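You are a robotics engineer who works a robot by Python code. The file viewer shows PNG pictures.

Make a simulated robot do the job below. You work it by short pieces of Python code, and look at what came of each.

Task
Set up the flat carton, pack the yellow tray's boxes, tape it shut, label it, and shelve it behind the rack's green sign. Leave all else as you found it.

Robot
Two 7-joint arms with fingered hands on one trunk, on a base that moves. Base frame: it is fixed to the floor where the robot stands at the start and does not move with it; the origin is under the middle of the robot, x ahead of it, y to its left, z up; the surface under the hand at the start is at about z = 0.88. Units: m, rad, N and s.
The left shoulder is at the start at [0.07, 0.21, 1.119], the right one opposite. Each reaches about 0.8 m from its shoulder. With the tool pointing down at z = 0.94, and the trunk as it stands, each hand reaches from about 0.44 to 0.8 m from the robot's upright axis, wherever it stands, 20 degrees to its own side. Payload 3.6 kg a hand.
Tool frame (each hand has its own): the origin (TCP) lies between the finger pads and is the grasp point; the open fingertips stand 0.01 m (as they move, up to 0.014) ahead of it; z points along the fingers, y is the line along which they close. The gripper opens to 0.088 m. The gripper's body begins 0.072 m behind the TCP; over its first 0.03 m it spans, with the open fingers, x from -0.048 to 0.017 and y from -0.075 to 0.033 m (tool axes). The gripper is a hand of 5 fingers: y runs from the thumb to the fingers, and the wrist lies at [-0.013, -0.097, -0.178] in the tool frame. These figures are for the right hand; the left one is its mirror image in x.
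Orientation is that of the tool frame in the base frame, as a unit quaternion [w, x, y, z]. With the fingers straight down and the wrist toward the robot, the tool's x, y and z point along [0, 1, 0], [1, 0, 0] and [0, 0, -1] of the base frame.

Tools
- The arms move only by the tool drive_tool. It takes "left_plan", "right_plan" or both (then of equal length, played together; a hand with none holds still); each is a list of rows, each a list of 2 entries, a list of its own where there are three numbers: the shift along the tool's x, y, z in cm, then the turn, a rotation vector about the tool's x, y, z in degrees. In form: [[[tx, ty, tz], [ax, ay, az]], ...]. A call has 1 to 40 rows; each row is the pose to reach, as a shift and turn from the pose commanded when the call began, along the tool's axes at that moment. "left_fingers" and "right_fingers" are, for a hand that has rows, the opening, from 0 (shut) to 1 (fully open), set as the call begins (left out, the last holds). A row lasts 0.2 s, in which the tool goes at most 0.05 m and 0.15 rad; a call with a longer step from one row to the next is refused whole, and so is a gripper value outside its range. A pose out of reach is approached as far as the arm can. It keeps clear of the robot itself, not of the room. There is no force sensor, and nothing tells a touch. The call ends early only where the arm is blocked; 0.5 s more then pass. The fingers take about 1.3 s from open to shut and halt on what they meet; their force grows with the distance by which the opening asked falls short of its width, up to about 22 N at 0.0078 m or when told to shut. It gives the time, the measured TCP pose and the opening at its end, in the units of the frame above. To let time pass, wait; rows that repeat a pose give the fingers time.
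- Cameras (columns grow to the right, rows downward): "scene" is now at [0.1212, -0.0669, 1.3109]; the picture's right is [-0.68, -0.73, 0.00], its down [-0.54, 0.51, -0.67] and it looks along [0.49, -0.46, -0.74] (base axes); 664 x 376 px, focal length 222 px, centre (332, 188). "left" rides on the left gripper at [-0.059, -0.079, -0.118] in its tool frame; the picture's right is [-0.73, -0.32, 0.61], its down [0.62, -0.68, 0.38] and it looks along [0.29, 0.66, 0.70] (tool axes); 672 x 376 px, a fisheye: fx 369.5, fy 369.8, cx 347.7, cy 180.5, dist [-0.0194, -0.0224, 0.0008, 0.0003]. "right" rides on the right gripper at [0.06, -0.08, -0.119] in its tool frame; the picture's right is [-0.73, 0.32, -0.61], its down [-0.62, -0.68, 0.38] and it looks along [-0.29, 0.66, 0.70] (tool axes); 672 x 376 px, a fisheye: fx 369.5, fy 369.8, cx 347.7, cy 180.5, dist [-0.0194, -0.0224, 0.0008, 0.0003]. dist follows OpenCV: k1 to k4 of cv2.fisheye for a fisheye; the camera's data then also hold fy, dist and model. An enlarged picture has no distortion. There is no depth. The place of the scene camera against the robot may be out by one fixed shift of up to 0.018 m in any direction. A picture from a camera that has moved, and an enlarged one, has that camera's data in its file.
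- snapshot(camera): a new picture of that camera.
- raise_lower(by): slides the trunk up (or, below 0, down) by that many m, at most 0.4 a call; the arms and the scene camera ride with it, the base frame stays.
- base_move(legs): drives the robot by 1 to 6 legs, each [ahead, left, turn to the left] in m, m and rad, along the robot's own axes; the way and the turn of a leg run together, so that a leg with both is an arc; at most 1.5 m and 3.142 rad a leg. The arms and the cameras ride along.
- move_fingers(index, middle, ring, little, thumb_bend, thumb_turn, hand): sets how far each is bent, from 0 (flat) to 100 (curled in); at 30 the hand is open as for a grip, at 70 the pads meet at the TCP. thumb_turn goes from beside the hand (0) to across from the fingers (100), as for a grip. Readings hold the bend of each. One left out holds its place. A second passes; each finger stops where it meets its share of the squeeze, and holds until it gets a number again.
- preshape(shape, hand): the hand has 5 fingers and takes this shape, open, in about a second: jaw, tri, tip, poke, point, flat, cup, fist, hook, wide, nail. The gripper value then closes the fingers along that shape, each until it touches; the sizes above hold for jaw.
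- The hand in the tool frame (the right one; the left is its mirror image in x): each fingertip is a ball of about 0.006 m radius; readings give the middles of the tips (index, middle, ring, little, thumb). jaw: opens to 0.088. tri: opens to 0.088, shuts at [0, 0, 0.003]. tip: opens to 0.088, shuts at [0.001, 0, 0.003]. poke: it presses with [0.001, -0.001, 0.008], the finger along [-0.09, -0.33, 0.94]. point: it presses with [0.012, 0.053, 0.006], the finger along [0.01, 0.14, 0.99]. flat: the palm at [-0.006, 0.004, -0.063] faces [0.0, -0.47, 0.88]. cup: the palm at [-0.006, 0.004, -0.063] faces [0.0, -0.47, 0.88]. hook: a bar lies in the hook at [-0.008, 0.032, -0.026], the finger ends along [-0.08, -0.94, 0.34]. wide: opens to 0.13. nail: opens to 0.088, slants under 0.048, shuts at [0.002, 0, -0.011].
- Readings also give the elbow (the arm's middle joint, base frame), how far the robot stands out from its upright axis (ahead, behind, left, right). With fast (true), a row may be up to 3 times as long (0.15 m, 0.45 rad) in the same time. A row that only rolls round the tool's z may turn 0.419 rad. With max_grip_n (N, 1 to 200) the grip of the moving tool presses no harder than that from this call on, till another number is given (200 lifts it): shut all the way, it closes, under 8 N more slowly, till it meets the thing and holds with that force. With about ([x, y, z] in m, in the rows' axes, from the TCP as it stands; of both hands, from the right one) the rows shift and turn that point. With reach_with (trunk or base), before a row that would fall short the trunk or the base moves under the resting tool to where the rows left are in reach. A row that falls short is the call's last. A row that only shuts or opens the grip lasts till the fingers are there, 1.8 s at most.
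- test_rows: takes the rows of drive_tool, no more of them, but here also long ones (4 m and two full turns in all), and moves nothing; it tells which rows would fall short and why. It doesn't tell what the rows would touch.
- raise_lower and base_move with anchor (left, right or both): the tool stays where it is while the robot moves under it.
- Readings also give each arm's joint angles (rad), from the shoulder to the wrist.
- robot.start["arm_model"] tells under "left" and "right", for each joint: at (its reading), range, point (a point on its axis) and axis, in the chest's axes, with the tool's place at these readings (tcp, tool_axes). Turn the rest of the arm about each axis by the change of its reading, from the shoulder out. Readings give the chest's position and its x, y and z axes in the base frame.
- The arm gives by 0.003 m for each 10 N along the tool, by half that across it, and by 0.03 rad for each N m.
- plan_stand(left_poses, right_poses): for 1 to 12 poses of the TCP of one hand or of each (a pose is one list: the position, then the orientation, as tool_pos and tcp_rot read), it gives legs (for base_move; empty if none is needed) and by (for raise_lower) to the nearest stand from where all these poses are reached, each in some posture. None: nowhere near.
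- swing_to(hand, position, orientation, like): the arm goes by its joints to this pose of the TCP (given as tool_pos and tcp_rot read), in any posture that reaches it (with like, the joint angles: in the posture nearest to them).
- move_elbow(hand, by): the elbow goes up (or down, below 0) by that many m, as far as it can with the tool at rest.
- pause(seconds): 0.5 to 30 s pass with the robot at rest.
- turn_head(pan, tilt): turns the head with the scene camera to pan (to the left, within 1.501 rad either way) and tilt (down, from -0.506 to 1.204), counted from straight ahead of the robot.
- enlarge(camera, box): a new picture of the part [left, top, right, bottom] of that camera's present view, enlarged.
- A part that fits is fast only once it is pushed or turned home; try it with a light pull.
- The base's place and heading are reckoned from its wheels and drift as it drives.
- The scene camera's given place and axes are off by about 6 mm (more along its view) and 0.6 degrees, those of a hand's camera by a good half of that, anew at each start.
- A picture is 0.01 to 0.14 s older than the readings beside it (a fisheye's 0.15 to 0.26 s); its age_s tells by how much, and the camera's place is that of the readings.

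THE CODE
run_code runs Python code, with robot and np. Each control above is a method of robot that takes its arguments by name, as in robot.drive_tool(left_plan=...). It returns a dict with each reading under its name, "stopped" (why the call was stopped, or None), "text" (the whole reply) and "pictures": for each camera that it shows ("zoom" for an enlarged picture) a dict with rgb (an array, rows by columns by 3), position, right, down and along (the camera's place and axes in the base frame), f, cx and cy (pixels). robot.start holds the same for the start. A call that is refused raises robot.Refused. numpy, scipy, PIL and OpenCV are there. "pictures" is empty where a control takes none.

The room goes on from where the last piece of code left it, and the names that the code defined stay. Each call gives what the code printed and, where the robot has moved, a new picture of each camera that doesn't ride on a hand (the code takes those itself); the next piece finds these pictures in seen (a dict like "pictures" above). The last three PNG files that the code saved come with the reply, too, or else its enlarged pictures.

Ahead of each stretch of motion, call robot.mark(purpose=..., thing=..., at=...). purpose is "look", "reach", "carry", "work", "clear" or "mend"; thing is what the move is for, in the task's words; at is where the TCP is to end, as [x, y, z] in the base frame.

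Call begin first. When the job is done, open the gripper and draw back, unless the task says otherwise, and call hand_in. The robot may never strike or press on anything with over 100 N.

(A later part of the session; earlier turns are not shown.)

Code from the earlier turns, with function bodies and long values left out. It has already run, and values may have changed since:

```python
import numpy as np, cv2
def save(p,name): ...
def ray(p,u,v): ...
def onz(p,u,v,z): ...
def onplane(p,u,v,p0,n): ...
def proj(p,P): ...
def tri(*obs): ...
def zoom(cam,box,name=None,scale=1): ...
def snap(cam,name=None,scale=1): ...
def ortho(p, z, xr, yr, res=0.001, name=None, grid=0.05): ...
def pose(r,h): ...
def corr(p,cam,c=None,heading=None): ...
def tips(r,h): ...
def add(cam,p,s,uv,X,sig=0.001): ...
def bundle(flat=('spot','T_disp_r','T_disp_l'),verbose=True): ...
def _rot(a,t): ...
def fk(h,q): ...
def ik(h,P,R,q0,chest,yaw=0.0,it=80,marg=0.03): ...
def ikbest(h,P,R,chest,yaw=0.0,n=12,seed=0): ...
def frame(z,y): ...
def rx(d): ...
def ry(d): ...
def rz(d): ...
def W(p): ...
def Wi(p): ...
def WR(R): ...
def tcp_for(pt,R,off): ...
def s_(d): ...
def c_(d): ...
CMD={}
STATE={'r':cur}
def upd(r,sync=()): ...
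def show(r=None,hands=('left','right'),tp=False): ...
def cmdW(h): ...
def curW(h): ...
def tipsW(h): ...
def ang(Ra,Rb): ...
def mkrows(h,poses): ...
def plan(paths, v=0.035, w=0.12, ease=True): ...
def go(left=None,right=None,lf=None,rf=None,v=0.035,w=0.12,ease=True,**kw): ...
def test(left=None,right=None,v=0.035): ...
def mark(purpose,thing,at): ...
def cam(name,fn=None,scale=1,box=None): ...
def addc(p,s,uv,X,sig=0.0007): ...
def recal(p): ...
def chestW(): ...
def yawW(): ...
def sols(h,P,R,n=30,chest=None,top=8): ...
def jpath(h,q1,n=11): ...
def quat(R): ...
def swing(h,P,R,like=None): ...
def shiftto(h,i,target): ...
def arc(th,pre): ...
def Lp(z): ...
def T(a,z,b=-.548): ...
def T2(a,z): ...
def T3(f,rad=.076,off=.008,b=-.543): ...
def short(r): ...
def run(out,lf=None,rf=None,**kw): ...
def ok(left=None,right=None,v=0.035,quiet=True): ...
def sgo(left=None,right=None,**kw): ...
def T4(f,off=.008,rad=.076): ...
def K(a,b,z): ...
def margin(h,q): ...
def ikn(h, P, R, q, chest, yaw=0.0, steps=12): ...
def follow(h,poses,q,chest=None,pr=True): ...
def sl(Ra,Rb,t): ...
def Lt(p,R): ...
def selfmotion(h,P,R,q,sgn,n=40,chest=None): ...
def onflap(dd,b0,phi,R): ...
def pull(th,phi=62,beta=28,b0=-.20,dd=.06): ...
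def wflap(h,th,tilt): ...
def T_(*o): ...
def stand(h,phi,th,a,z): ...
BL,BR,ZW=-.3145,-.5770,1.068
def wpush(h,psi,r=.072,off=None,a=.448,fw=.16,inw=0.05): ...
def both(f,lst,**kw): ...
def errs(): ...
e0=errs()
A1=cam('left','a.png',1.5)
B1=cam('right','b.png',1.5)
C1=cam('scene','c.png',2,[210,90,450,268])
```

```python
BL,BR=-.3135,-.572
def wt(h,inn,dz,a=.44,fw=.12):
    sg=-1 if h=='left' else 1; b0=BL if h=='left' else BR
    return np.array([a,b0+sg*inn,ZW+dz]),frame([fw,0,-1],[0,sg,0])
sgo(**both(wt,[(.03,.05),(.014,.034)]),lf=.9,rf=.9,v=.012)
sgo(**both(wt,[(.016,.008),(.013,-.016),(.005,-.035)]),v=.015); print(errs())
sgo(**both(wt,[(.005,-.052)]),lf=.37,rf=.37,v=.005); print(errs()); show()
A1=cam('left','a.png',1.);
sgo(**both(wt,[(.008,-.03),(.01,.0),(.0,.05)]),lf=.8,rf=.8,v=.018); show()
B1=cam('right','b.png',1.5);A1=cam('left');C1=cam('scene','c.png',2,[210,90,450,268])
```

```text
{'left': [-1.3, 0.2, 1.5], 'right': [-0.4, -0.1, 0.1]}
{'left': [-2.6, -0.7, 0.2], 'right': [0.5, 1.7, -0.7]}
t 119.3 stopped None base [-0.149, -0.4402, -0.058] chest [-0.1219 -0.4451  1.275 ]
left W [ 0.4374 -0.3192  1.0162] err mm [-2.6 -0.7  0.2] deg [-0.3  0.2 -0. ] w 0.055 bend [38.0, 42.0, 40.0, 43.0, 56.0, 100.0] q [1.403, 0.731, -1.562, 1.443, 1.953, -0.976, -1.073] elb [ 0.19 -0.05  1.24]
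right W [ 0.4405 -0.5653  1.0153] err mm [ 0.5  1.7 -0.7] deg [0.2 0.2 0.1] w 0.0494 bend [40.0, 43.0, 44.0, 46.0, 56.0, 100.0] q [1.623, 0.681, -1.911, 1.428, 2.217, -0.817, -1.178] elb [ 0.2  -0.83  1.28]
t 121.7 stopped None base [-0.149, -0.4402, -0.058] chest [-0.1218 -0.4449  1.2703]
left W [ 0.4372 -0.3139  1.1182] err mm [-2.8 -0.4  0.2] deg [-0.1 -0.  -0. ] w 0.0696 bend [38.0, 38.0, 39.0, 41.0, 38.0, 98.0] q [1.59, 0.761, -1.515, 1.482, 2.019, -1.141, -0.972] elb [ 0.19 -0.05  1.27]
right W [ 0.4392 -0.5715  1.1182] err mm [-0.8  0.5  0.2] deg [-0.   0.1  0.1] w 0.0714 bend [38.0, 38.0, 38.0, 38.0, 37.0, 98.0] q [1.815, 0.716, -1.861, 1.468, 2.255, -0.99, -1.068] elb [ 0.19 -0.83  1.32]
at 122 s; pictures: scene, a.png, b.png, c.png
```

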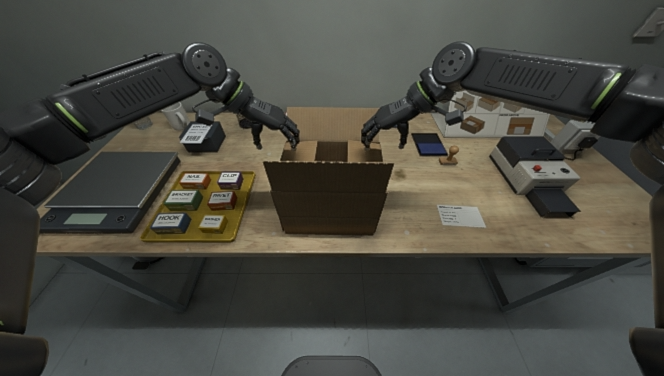

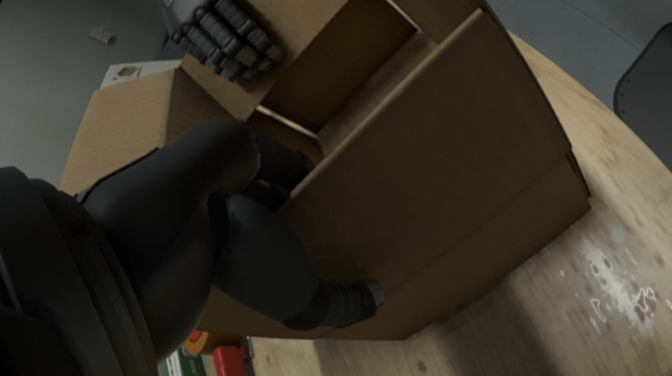

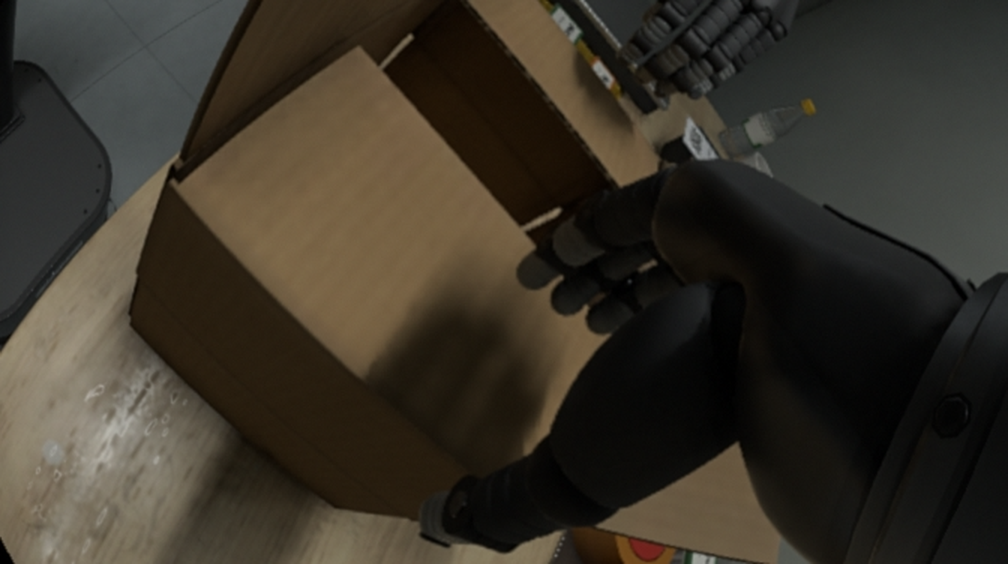

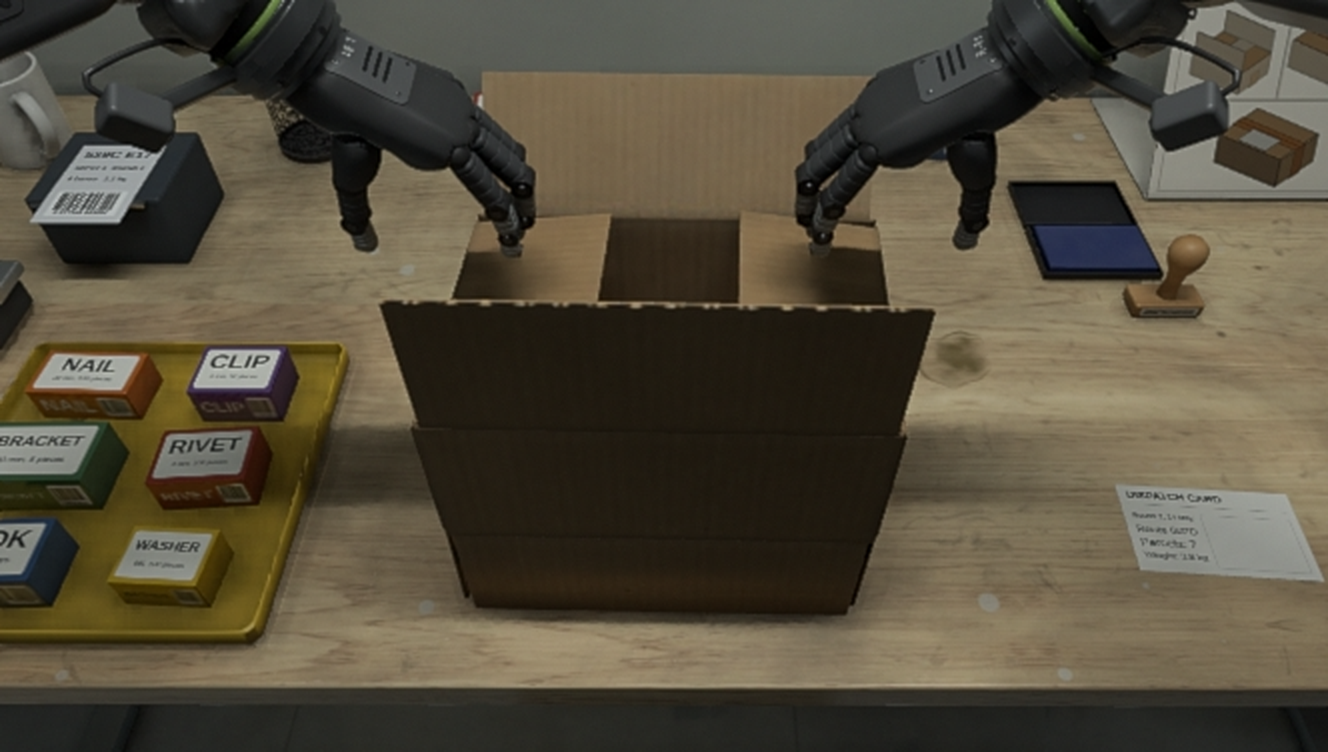

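```python
mark('work','carton, bottom long flaps',[.39,-.495,1.083])
AN,AF,ZL=.3325,.5150,1.071
RLf=frame([.2,-.05,-1],[0,-1,0]);RRf=frame([.14,.08,-1],[0,1,0])
def far(u,v): return np.array([AF-u,-.398,ZL+v]),RLf
def near(u,v): return np.array([AN+u,-.495,ZL+v]),RRf
lp=[([.45,-.32,1.15],RLf),([.54,-.35,1.18],RLf),far(-.092,.09),far(-.092,.050)]
rp=[([.43,-.60,1.16],RRf),([.34,-.585,1.195],RRf),near(-.055,.105),near(-.052,.058)]
sgo(left=lp,right=rp,lf=0,rf=0,v=[.035,.035,.03,.015]); show()
C1=cam('scene','a.png',2,[210,90,450,268])
sgo(left=[far(-.082,.049),far(-.052,.066),far(-.02,.072)],right=[near(-.042,.058),near(-.006,.064),near(.021,.055)],v=.012); show()
B1=cam('right','b.png',1.5);C1=cam('scene','c.png',2,[210,90,450,268])
```

```text
10 rows: left hand would fall short: row 6, 7, 8, 9, 10 (row 6: joint 6 at its end (1 is at the shoulder); short by 0.008 m and 0.0 rad; no clear posture reaches the last pose from here; it does with the base 0.1 m ahead and 0.0 to the left; it does with the tool turned by [-0.035, -0.524, 0.017] rad about the base axes; with reach_with the robot looks for a place from which the rows are in reach)
Traceback (most recent call last):
  File "code67", line 9, in <module>
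    sgo(left=lp,right=rp,lf=0,rf=0,v=[.035,.035,.03,.015]); show()
    ~~~^^^^^^^^^^^^^^^^^^^^^^^^^^^^^^^^^^^^^^^^^^^^^^^^^^^
  File "code40", line 23, in sgo
    if not ok(left,right): raise RuntimeError('not in reach')
                           ^^^^^^^^^^^^^^^^^^^^^^^^^^^^^^^^^^
RuntimeError: not in reach
at 122 s; pictures: scene
```

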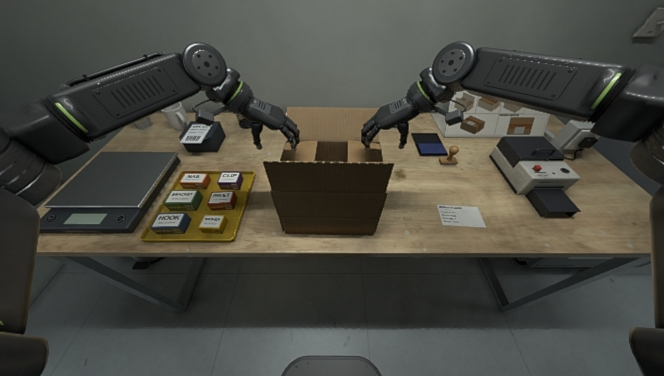

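```python
lps=[far(-.092,.11),far(-.092,.05),far(-.02,.072),far(.072,.0115)]; rps=[near(-.055,.11),near(-.052,.058),near(.021,.055),near(.055,.0115)]
for da in(.04,.07,.10):
    for dz in(0,.06,.12):
        ch=chestW()+[da,0,dz]; print(da,dz,round(follow('left',lps,STATE['r']['left_joint angles'],ch,pr=False),2),round(follow('right',rps,STATE['r']['right_joint angles'],ch,pr=False),2))
print(STATE['r']['trunk travel left (down, up)'])
```

```text
0.04 0 -0.07 0.18
0.04 0.06 -0.02 0.16
0.04 0.12 -1.11 0.17
0.07 0 0.22 0.07
0.07 0.06 0.32 0.05
0.07 0.12 0.38 0.06
0.1 0 0.31 -0.15
0.1 0.06 0.41 -0.18
0.1 0.12 0.47 -0.16
[-0.808, 0.132]
at 122 s; pictures: none, as the robot has not moved
```

```python
mark('reach','carton, bottom long flaps',[.28,-.495,1.13])
upd(robot.raise_lower(by=0.06)); upd(robot.base_move(legs=[[0.07,0,0]]),('left','right')); show()
RRf=frame([.1,.22,-1],[0,1,0])
lp=[([.56,-.36,1.18],RLf),far(-.094,.09),far(-.094,.050)]
rp=[([.36,-.585,1.20],RRf),near(-.055,.108),near(-.054,.058)]
sgo(left=lp,right=rp,lf=0,rf=0,v=[.035,.03,.015]); show(tp=True)
C1=cam('scene','a.png',2,[190,90,470,290]);A1=cam('left','b.png',1.5);B1=cam('right','c.png',1.5)
```

```text
t 124.8 stopped None base [-0.0818, -0.441, -0.056] chest [-0.0523 -0.446   1.3302]
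left W [ 0.5056 -0.3126  1.1788] err mm [0. 0. 0.] deg [0. 0. 0.] w 0.0696 bend [38.0, 38.0, 39.0, 41.0, 38.0, 98.0] q [1.602, 0.761, -1.532, 1.485, 2.03, -1.133, -0.974] elb [ 0.26 -0.05  1.34]
right W [ 0.5093 -0.5698  1.1793] err mm [0. 0. 0.] deg [0. 0. 0.] w 0.0714 bend [38.0, 38.0, 38.0, 38.0, 37.0, 98.0] q [1.833, 0.712, -1.887, 1.47, 2.274, -0.979, -1.077] elb [ 0.26 -0.84  1.39]
t 128.9 stopped None base [-0.0818, -0.441, -0.056] chest [-0.0493 -0.4461  1.3285]
left W [ 0.6087 -0.3981  1.1214] err mm [-0.3 -0.1  0.4] deg [ 0.   0.3 -0.1] w 0.0 bend [70.0, 71.0, 71.0, 46.0, 74.0, 100.0] q [1.484, 0.291, -1.497, 0.805, 2.058, -1.091, -1.285] elb [ 0.32 -0.18  1.3 ]
  tips [[0.6035, -0.4002, 1.1177], [0.6154, -0.3985, 1.12], [0.6319, -0.4002, 1.1258], [0.6412, -0.4313, 1.1395], [0.6089, -0.3985, 1.122]]
right W [ 0.2804 -0.4963  1.1301] err mm [ 1.9 -1.3  1.1] deg [ 0.  -0.  -0.1] w 0.0 bend [71.0, 71.0, 71.0, 71.0, 70.0, 100.0] q [1.906, 0.979, -2.126, 2.429, 1.621, -0.393, -0.305] elb [ 0.2  -0.9   1.38]
  tips [[0.275, -0.4952, 1.1264], [0.2897, -0.4946, 1.1279], [0.304, -0.4947, 1.1332], [0.315, -0.4937, 1.1451], [0.2821, -0.4937, 1.1301]]
at 129 s; pictures: scene, a.png, b.png, c.png
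```

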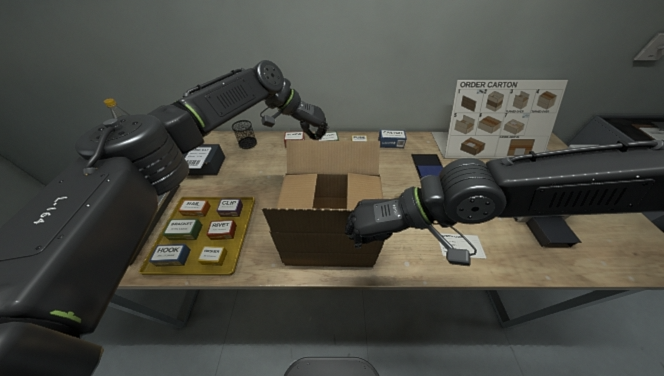

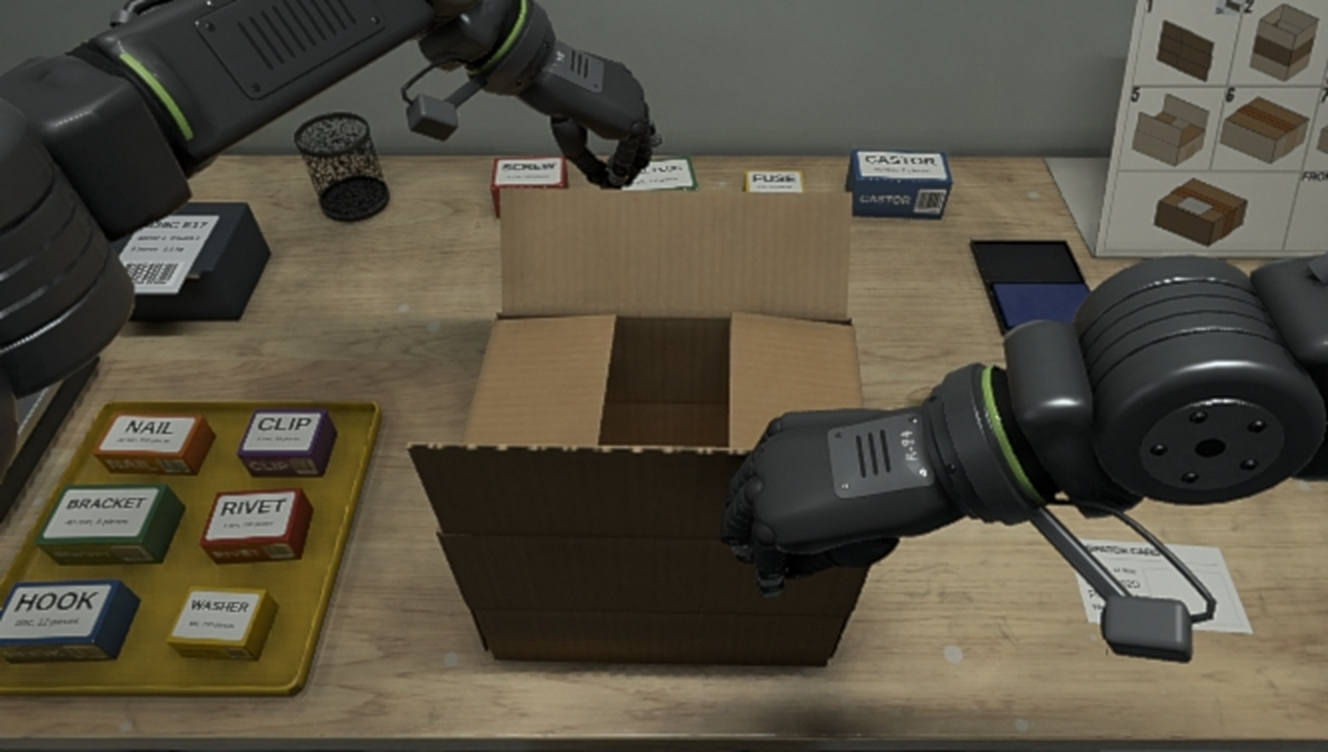

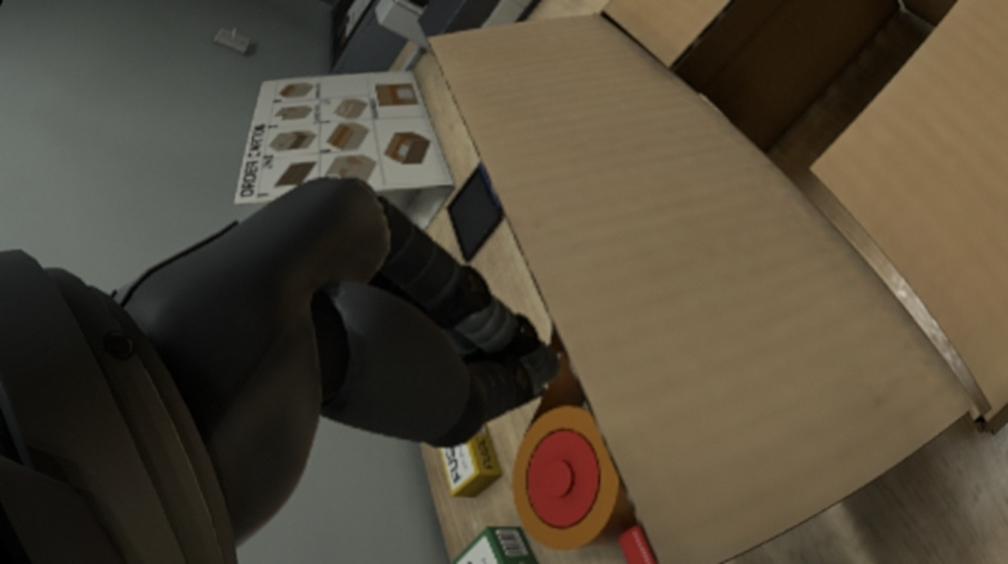

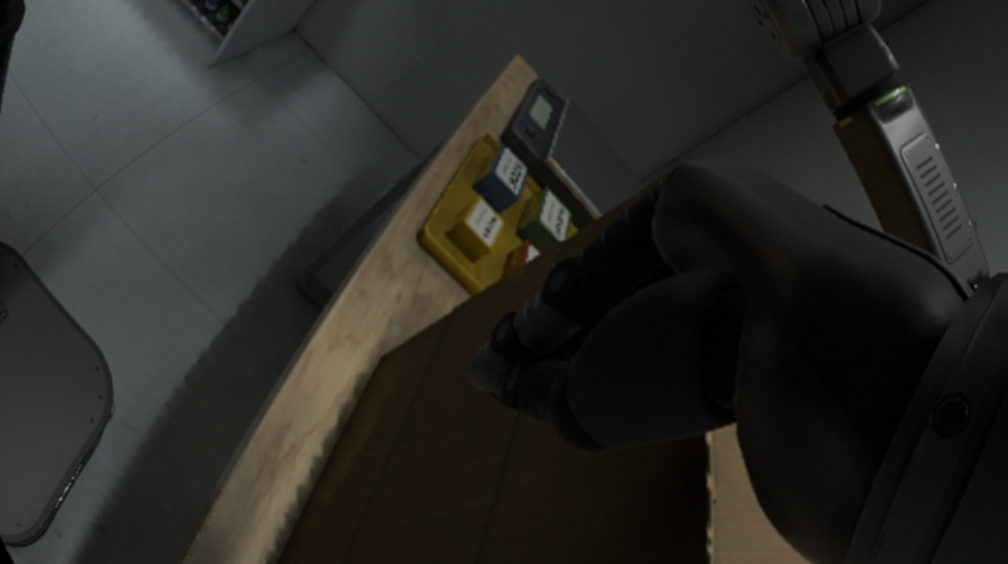

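```python
mark('work','carton, bottom long flaps',[.39,-.495,1.083])
sgo(left=[far(-.082,.049),far(-.052,.066),far(-.02,.072)],right=[near(-.046,.058),near(-.010,.064),near(.019,.056)],v=.012); show()
A1=cam('left','b.png',1.5);C1=cam('scene','c.png',2,[190,90,470,290])
```

```text
t 131.4 stopped None base [-0.0818, -0.441, -0.056] chest [-0.05   -0.4456  1.3341]
left W [ 0.536  -0.3977  1.1444] err mm [1.  0.3 1.4] deg [-0.1  0.3 -0.1] w 0.0 bend [71.0, 71.0, 71.0, 46.0, 74.0, 100.0] q [1.518, 0.55, -1.538, 1.368, 1.941, -0.962, -0.96] elb [ 0.29 -0.1   1.32]
right W [ 0.353  -0.4952  1.127 ] err mm [ 1.5 -0.2  0. ] deg [ 0.  -0.1 -0.2] w 0.0 bend [71.0, 71.0, 71.0, 72.0, 73.0, 100.0] q [1.768, 0.909, -1.979, 2.154, 1.958, -0.482, -0.686] elb [ 0.22 -0.88  1.36]
at 131 s; pictures: scene, b.png, c.png
```

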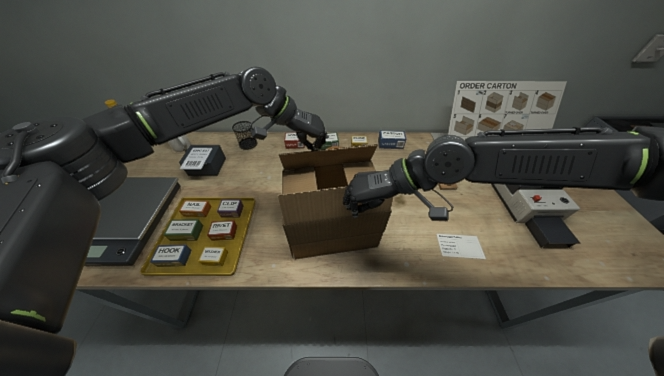

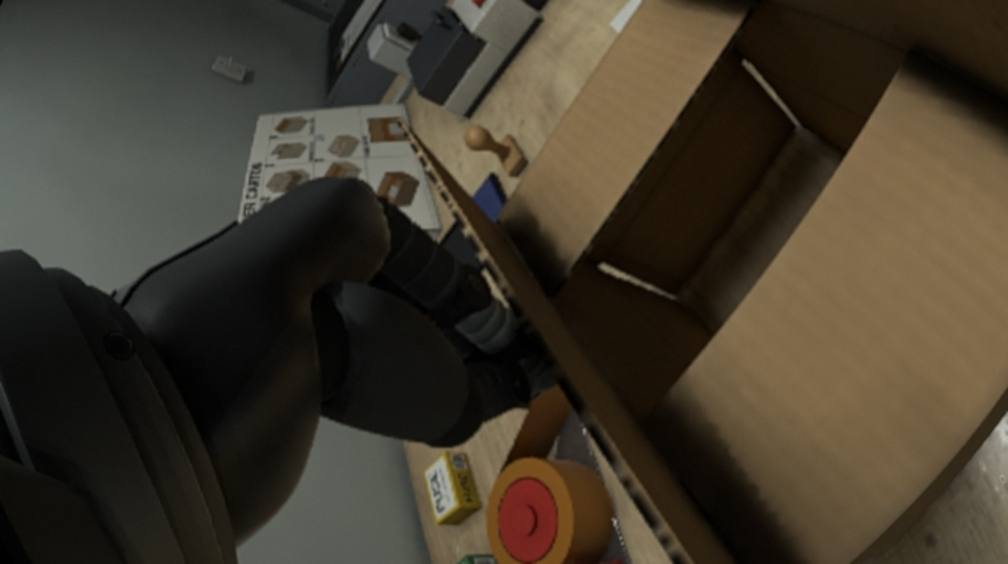

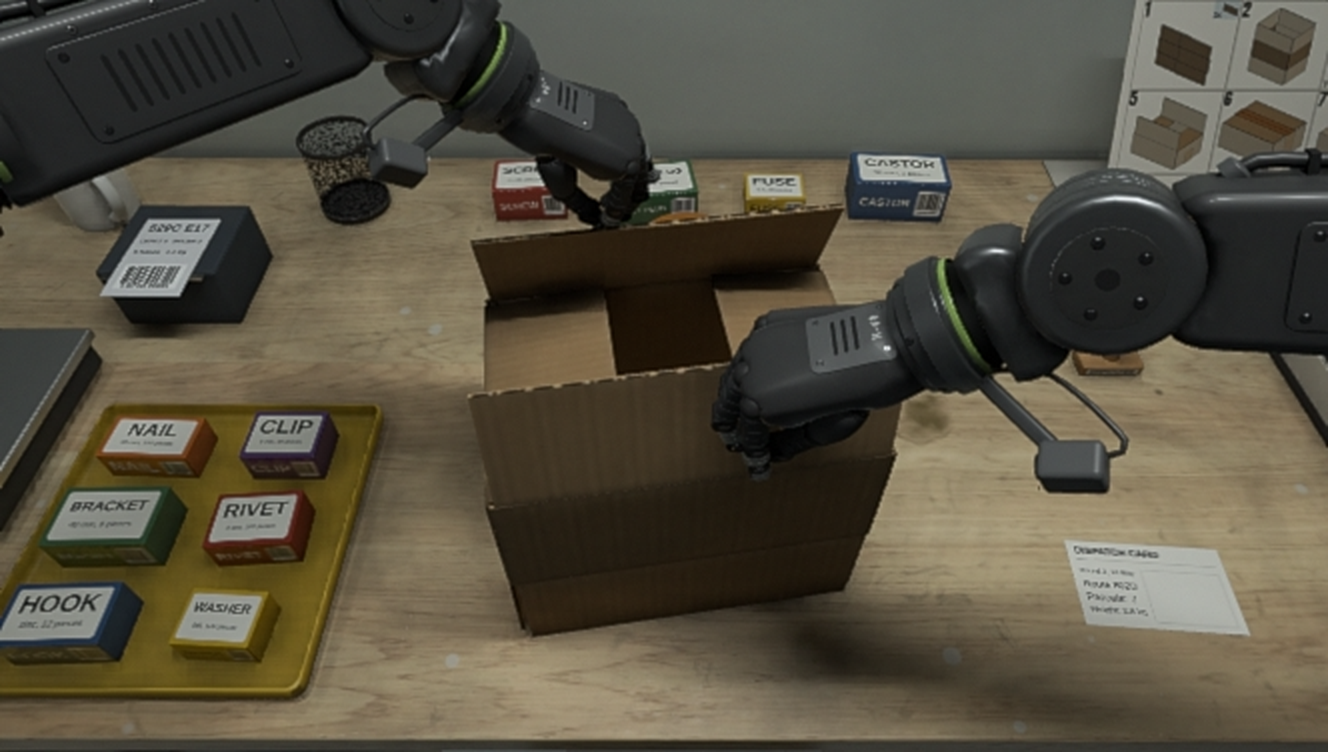

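```python
pp={n:onz(C1,uv[0]/2,uv[1]/2,z) for n,uv,z in[('nl',(486,509),1.071),('nr',(895,454),1.071),('fl',(486,305),1.071),('fr',(820,268),1.071),('bnl',(531,636),.879),('bnr',(843,589),.879)]}
for k in pp: print(k,pp[k])
e=pp['nr']-pp['nl']; yw=np.degrees(np.arctan2(e[0],-e[1])); print(yw)
print('far flap R corner',T_((C1,2,(842,206)),(A1,1.5,(398,121))))
for ps in(15,25,35,45): print(ps,proj(C1,pp['nl']+rz(yw)@np.array([.09*s_(ps),-.003,.09*c_(ps)]))*2)
for ps in(-10,0,10,20): print(ps,proj(C1,pp['fl']+rz(yw)@np.array([-.09*s_(ps),-.003,.09*c_(ps)]))*2)
print(tipsW('left'),tipsW('right'))
```

```text
nl [ 0.3538 -0.3317  1.071 ]
nr [ 0.3965 -0.5909  1.071 ]
fl [ 0.5318 -0.3049  1.071 ]
fr [ 0.5749 -0.5622  1.071 ]
bnl [ 0.355  -0.3352  0.879 ]
bnr [ 0.3964 -0.5873  0.879 ]
9.354940104237983
far flap R corner (array([ 0.5442, -0.5623,  1.156 ]), [0.0001, 0.0001])
15 [464.9327 389.7826]
25 [466.7149 376.1108]
35 [469.1633 367.4248]
45 [472.1364 363.5935]
-10 [468.7394 196.8816]
0 [468.3961 209.4231]
10 [468.7883 225.7152]
20 [469.9353 245.2406]
[[ 0.5312 -0.3965  1.1406]
 [ 0.5446 -0.3994  1.1437]
 [ 0.5592 -0.3998  1.1488]
 [ 0.5685 -0.4308  1.1625]
 [ 0.5378 -0.3989  1.1448]] [[ 0.3471 -0.4967  1.1244]
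 [ 0.3628 -0.4928  1.1253]
 [ 0.3766 -0.4937  1.1302]
 [ 0.3839 -0.4946  1.142 ]
 [ 0.3537 -0.4921  1.127 ]]
at 131 s; pictures: none, as the robot has not moved
```

```python
CC=np.array([.464,-.447,0]);CY=9.35
def Cf(a,b,z): return CC+rz(CY)@np.array([a,b,z])
def farC(u,v,b=.035): return Cf(.09-u,b,ZL+v),rz(CY)@RLf
def nearC(u,v,b=-.033): return Cf(-.09+u,b,ZL+v),rz(CY)@RRf
print(rz(-CY)@(cmdW('left')[0]-CC),rz(-CY)@(cmdW('right')[0]-CC))
sgo(left=[farC(.028,.067),farC(.044,.057)],right=[nearC(-.002,.064),nearC(.026,.050)],v=.008); show()
A1=cam('left','b.png',1.5);C1=cam('scene','c.png',2,[190,90,470,290])
```

```text
[0.078  0.0368 1.143 ] [-0.1188 -0.0291  1.127 ]
t 133.9 stopped None base [-0.082, -0.441, -0.056] chest [-0.0534 -0.446   1.3329]
left W [ 0.5037 -0.405   1.1278] err mm [ 0.   0.  -0.2] deg [ 0.1  0.3 -0.3] w 0.0 bend [74.0, 71.0, 71.0, 46.0, 74.0, 100.0] q [1.564, 0.625, -1.66, 1.611, 1.749, -0.784, -0.585] elb [ 0.28 -0.08  1.32]
right W [ 0.406  -0.4925  1.122 ] err mm [-0.2 -2.6  1. ] deg [ 0.5 -0.6 -0.6] w 0.0 bend [71.0, 71.0, 73.0, 73.0, 73.0, 100.0] q [1.599, 0.796, -1.785, 1.833, 2.232, -0.724, -1.112] elb [ 0.25 -0.85  1.33]
at 134 s; pictures: scene, b.png, c.png
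```

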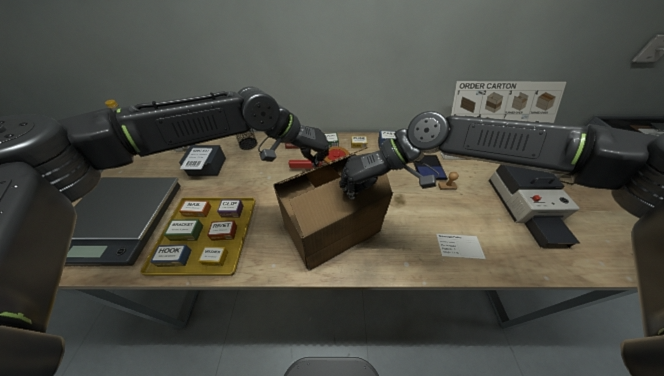

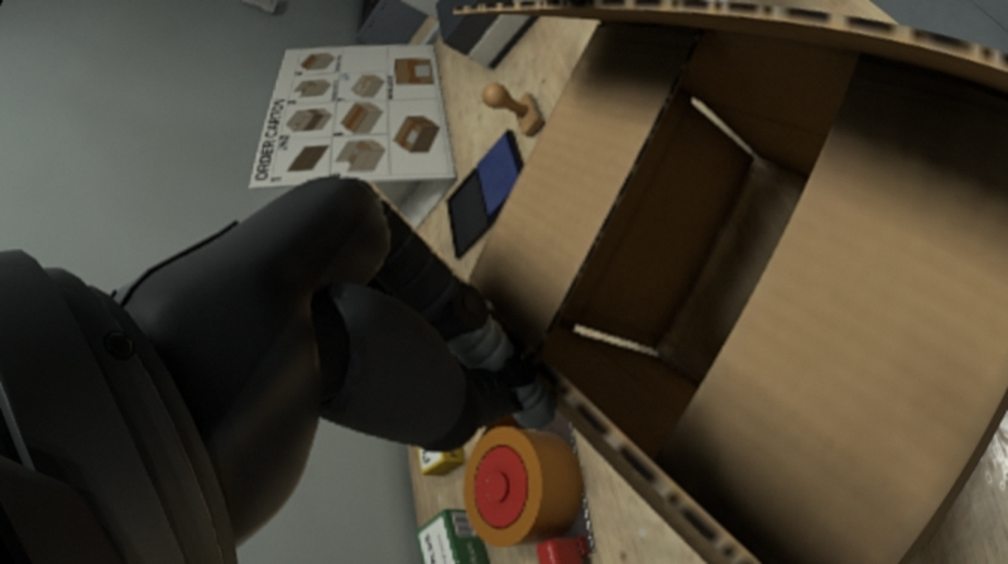

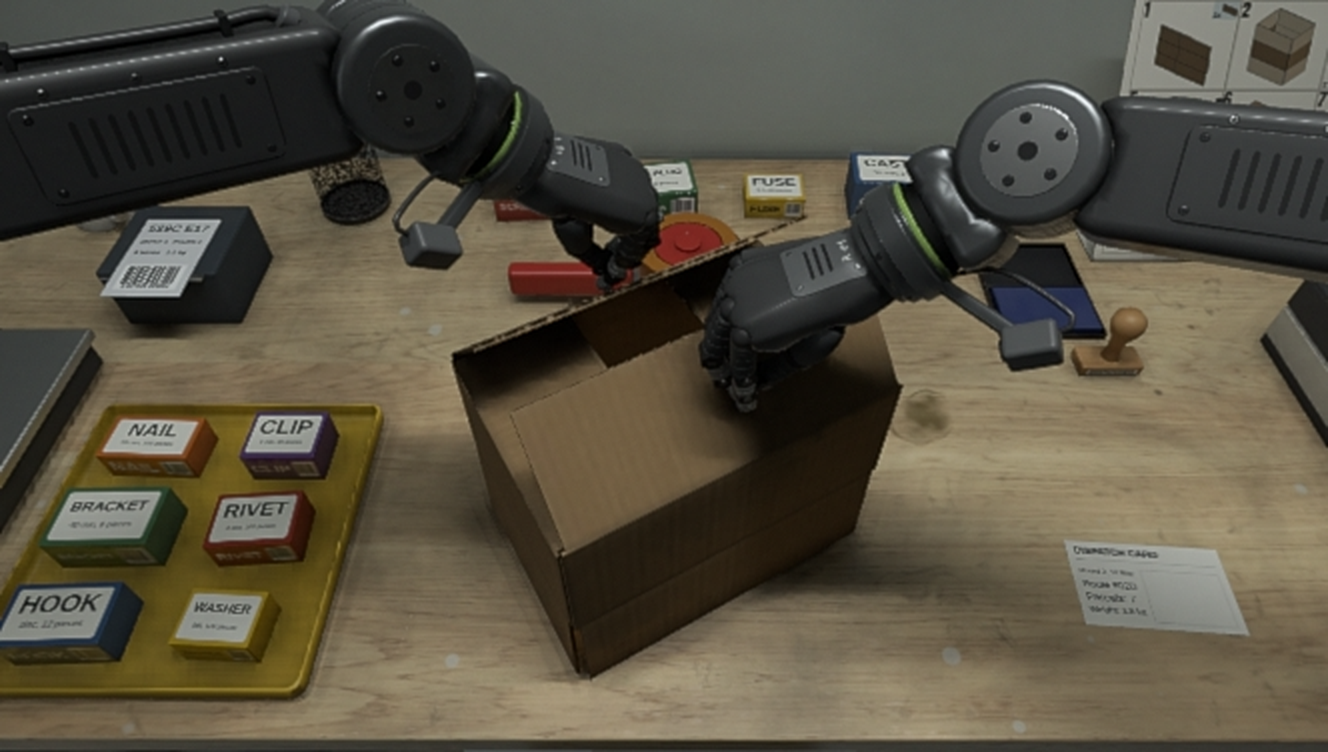

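```python
pp={n:onz(C1,uv[0]/2,uv[1]/2,z) for n,uv,z in[('nl',(563,556),1.071),('nr',(902,385),1.071),('fl',(453,362),1.071),('bnl',(592,678),.879),('bnr',(854,533),.879)]}
for k in pp: print(k,pp[k])
e=pp['nr']-pp['nl']; CY=np.degrees(np.arctan2(e[0],-e[1])); CC=(pp['nr']+pp['fl'])/2*[1,1,0]; print(CY,CC)
def loc(P): return rz(-CY)@(np.array(P)-CC)
print('near flap R corner',loc(T_((C1,2,(512,411)),(C1,2,(512,411)),(C1,2,(513,411)))[0]) if 0 else '')
for ps in(35,45,55,65): print(ps,proj(C1,Cf(-.09+.09*s_(ps),.127,1.071+.09*c_(ps)))*2,proj(A1,Cf(-.09+.09*s_(ps),-.127,1.071+.09*c_(ps)))*1.5)
for ps in(15,25,35,45): print(ps,proj(C1,Cf(.09-.09*s_(ps),.127,1.071+.09*c_(ps)))*2,proj(C1,Cf(.09-.09*s_(ps),-.127,1.071+.09*c_(ps)))*2)
print(np.array([loc(t) for t in tipsW('left')]),np.array([loc(t) for t in tipsW('right')]))
```

```text
nl [ 0.3218 -0.3822  1.071 ]
nr [ 0.4549 -0.6063  1.071 ]
fl [ 0.4744 -0.2902  1.071 ]
bnl [ 0.3218 -0.3859  0.879 ]
bnr [ 0.4485 -0.604   0.879 ]
30.709199918753008 [ 0.4646 -0.4483  0.    ]
near flap R corner 
35 [515.5451 419.3883] [435.1791  42.1912]
45 [509.6242 415.7738] [440.6868  72.3424]
55 [505.8108 416.581 ] [451.0574 100.3981]
65 [504.0384 421.4068] [465.5706 125.1782]
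15 [444.501  290.1295] [779.977  166.7991]
25 [454.7538 310.8223] [791.1747 183.6725]
35 [465.2334 333.4696] [801.1521 202.7219]
45 [475.4671 357.0648] [809.4675 223.1434]
[[ 0.0553  0.026   1.1281]
 [ 0.0653  0.0115  1.1271]
 [ 0.0765  0.0068  1.1322]
 [ 0.0737 -0.0256  1.1458]
 [ 0.0569  0.0132  1.1299]] [[-0.079  -0.0073  1.1194]
 [-0.063  -0.0096  1.1205]
 [-0.0542 -0.0198  1.127 ]
 [-0.0456 -0.021   1.1374]
 [-0.0712 -0.0056  1.1221]]
at 134 s; pictures: none, as the robot has not moved
```

```python
Pl,Rl=cmdW('left');Pr,Rr=cmdW('right')
RL5=rz(CY)@frame([0.0,-.05,-1],[0,-1,0]);RR5=rz(CY-8)@frame([.3,.12,-1],[0,1,0])
lp=[(Cf(.043,.02,ZL+.044),sl(Rl,RL5,.6)),(Cf(.033,.02,ZL+.027),RL5),(Cf(.029,.02,ZL+.0115),RL5)]
rp=[(Cf(-.057,-.008,ZL+.040),sl(Rr,RR5,.6)),(Cf(-.046,-.008,ZL+.026),RR5),(Cf(-.041,-.008,ZL+.012),RR5)]
sgo(left=lp,right=rp,v=.01,w=.08); show()
A1=cam('left','a.png',1.5);B1=cam('right','b.png',1.5);C1=cam('scene','c.png',2,[190,90,470,290])
```

```text
t 137.2 stopped None base [-0.0818, -0.441, -0.056] chest [-0.0527 -0.4441  1.3284]
left W [ 0.4798 -0.4164  1.0846] err mm [ 0.4 -0.1  2.1] deg [-0.1 -0.3 -0.1] w 0.0 bend [75.0, 71.0, 71.0, 45.0, 75.0, 100.0] q [1.585, 0.621, -1.815, 1.724, 1.468, -0.639, 0.11] elb [ 0.28 -0.08  1.33]
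right W [ 0.4308 -0.4752  1.0886] err mm [-2.7  0.9  5.6] deg [ 0.2  0.2 -0.3] w 0.0 bend [72.0, 71.0, 71.0, 71.0, 73.0, 100.0] q [1.538, 0.679, -1.772, 1.702, 2.18, -0.777, -1.393] elb [ 0.27 -0.83  1.31]
at 137 s; pictures: scene, a.png, b.png, c.png
```

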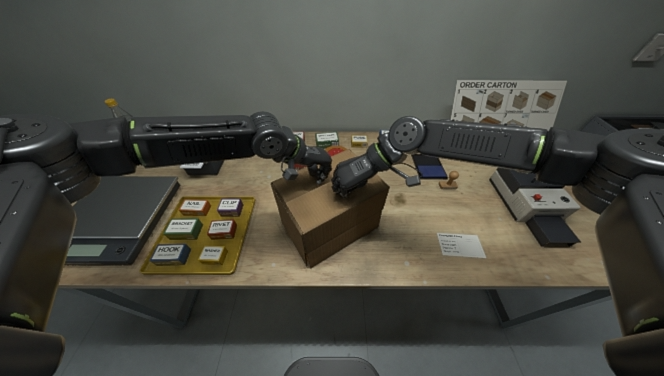

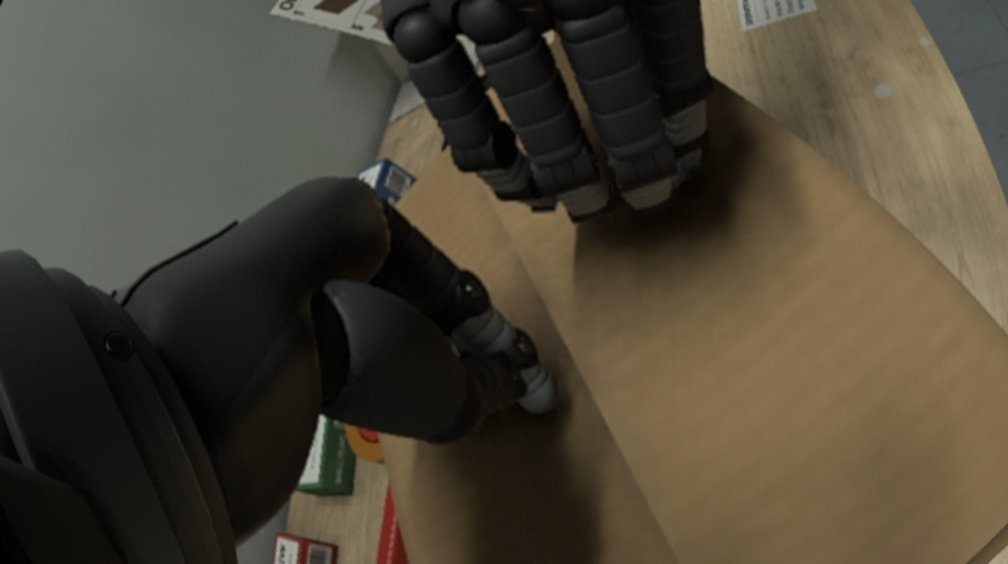

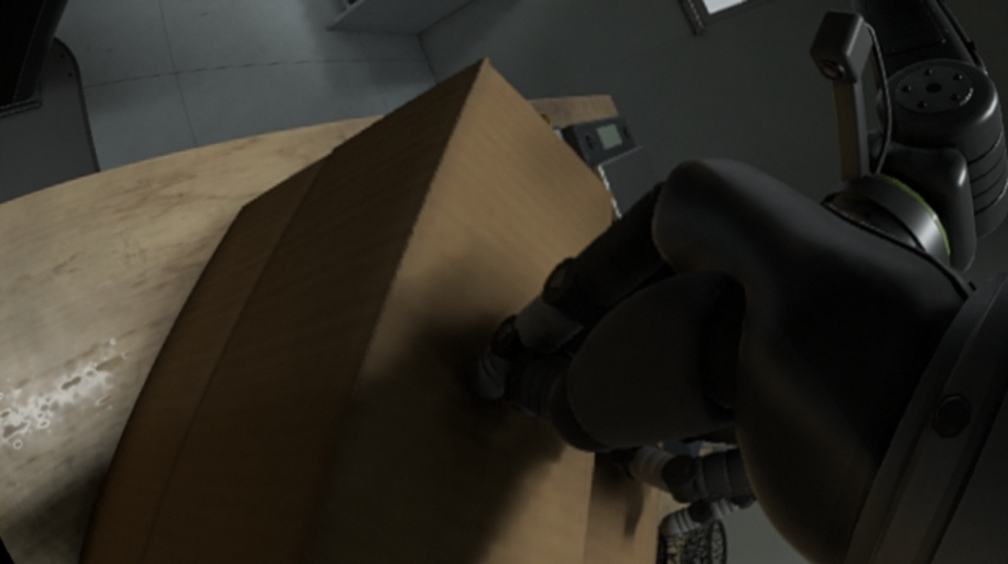

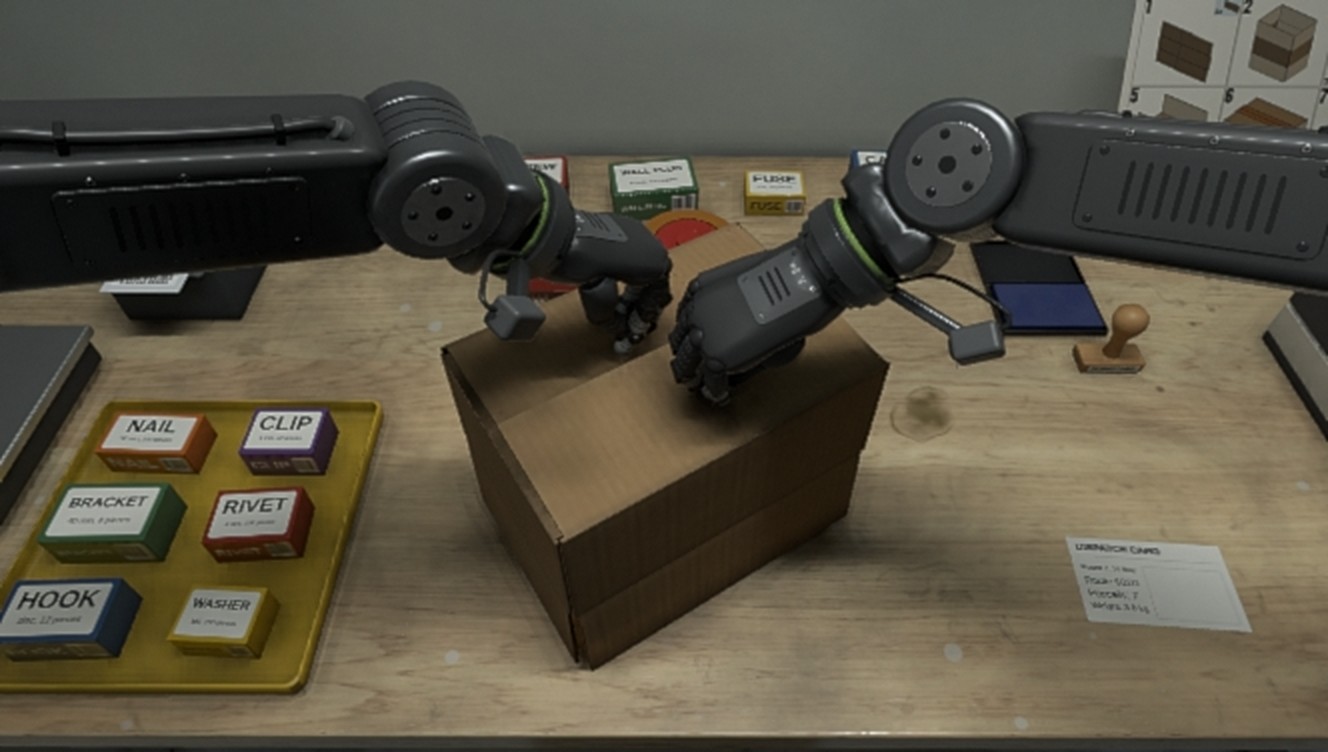

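```python
C2=cam('scene','a.png',2,[272,168,352,220]);A2=cam('left','b.png',1.5,[300,130,672,376]);B2=cam('right','c.png',1.5,[280,20,460,200])
print(tipsW('left'),tipsW('right'))
```

```text
[[ 0.4727 -0.4113  1.0855]
 [ 0.4872 -0.4157  1.0829]
 [ 0.5011 -0.4061  1.0846]
 [ 0.5281 -0.4284  1.0964]
 [ 0.4822 -0.4187  1.0867]] [[ 0.4265 -0.4788  1.0851]
 [ 0.4392 -0.4694  1.0886]
 [ 0.4497 -0.4655  1.0955]
 [ 0.4593 -0.4605  1.1088]
 [ 0.4303 -0.4721  1.0885]]
at 137 s; pictures: a.png, b.png, c.png
```

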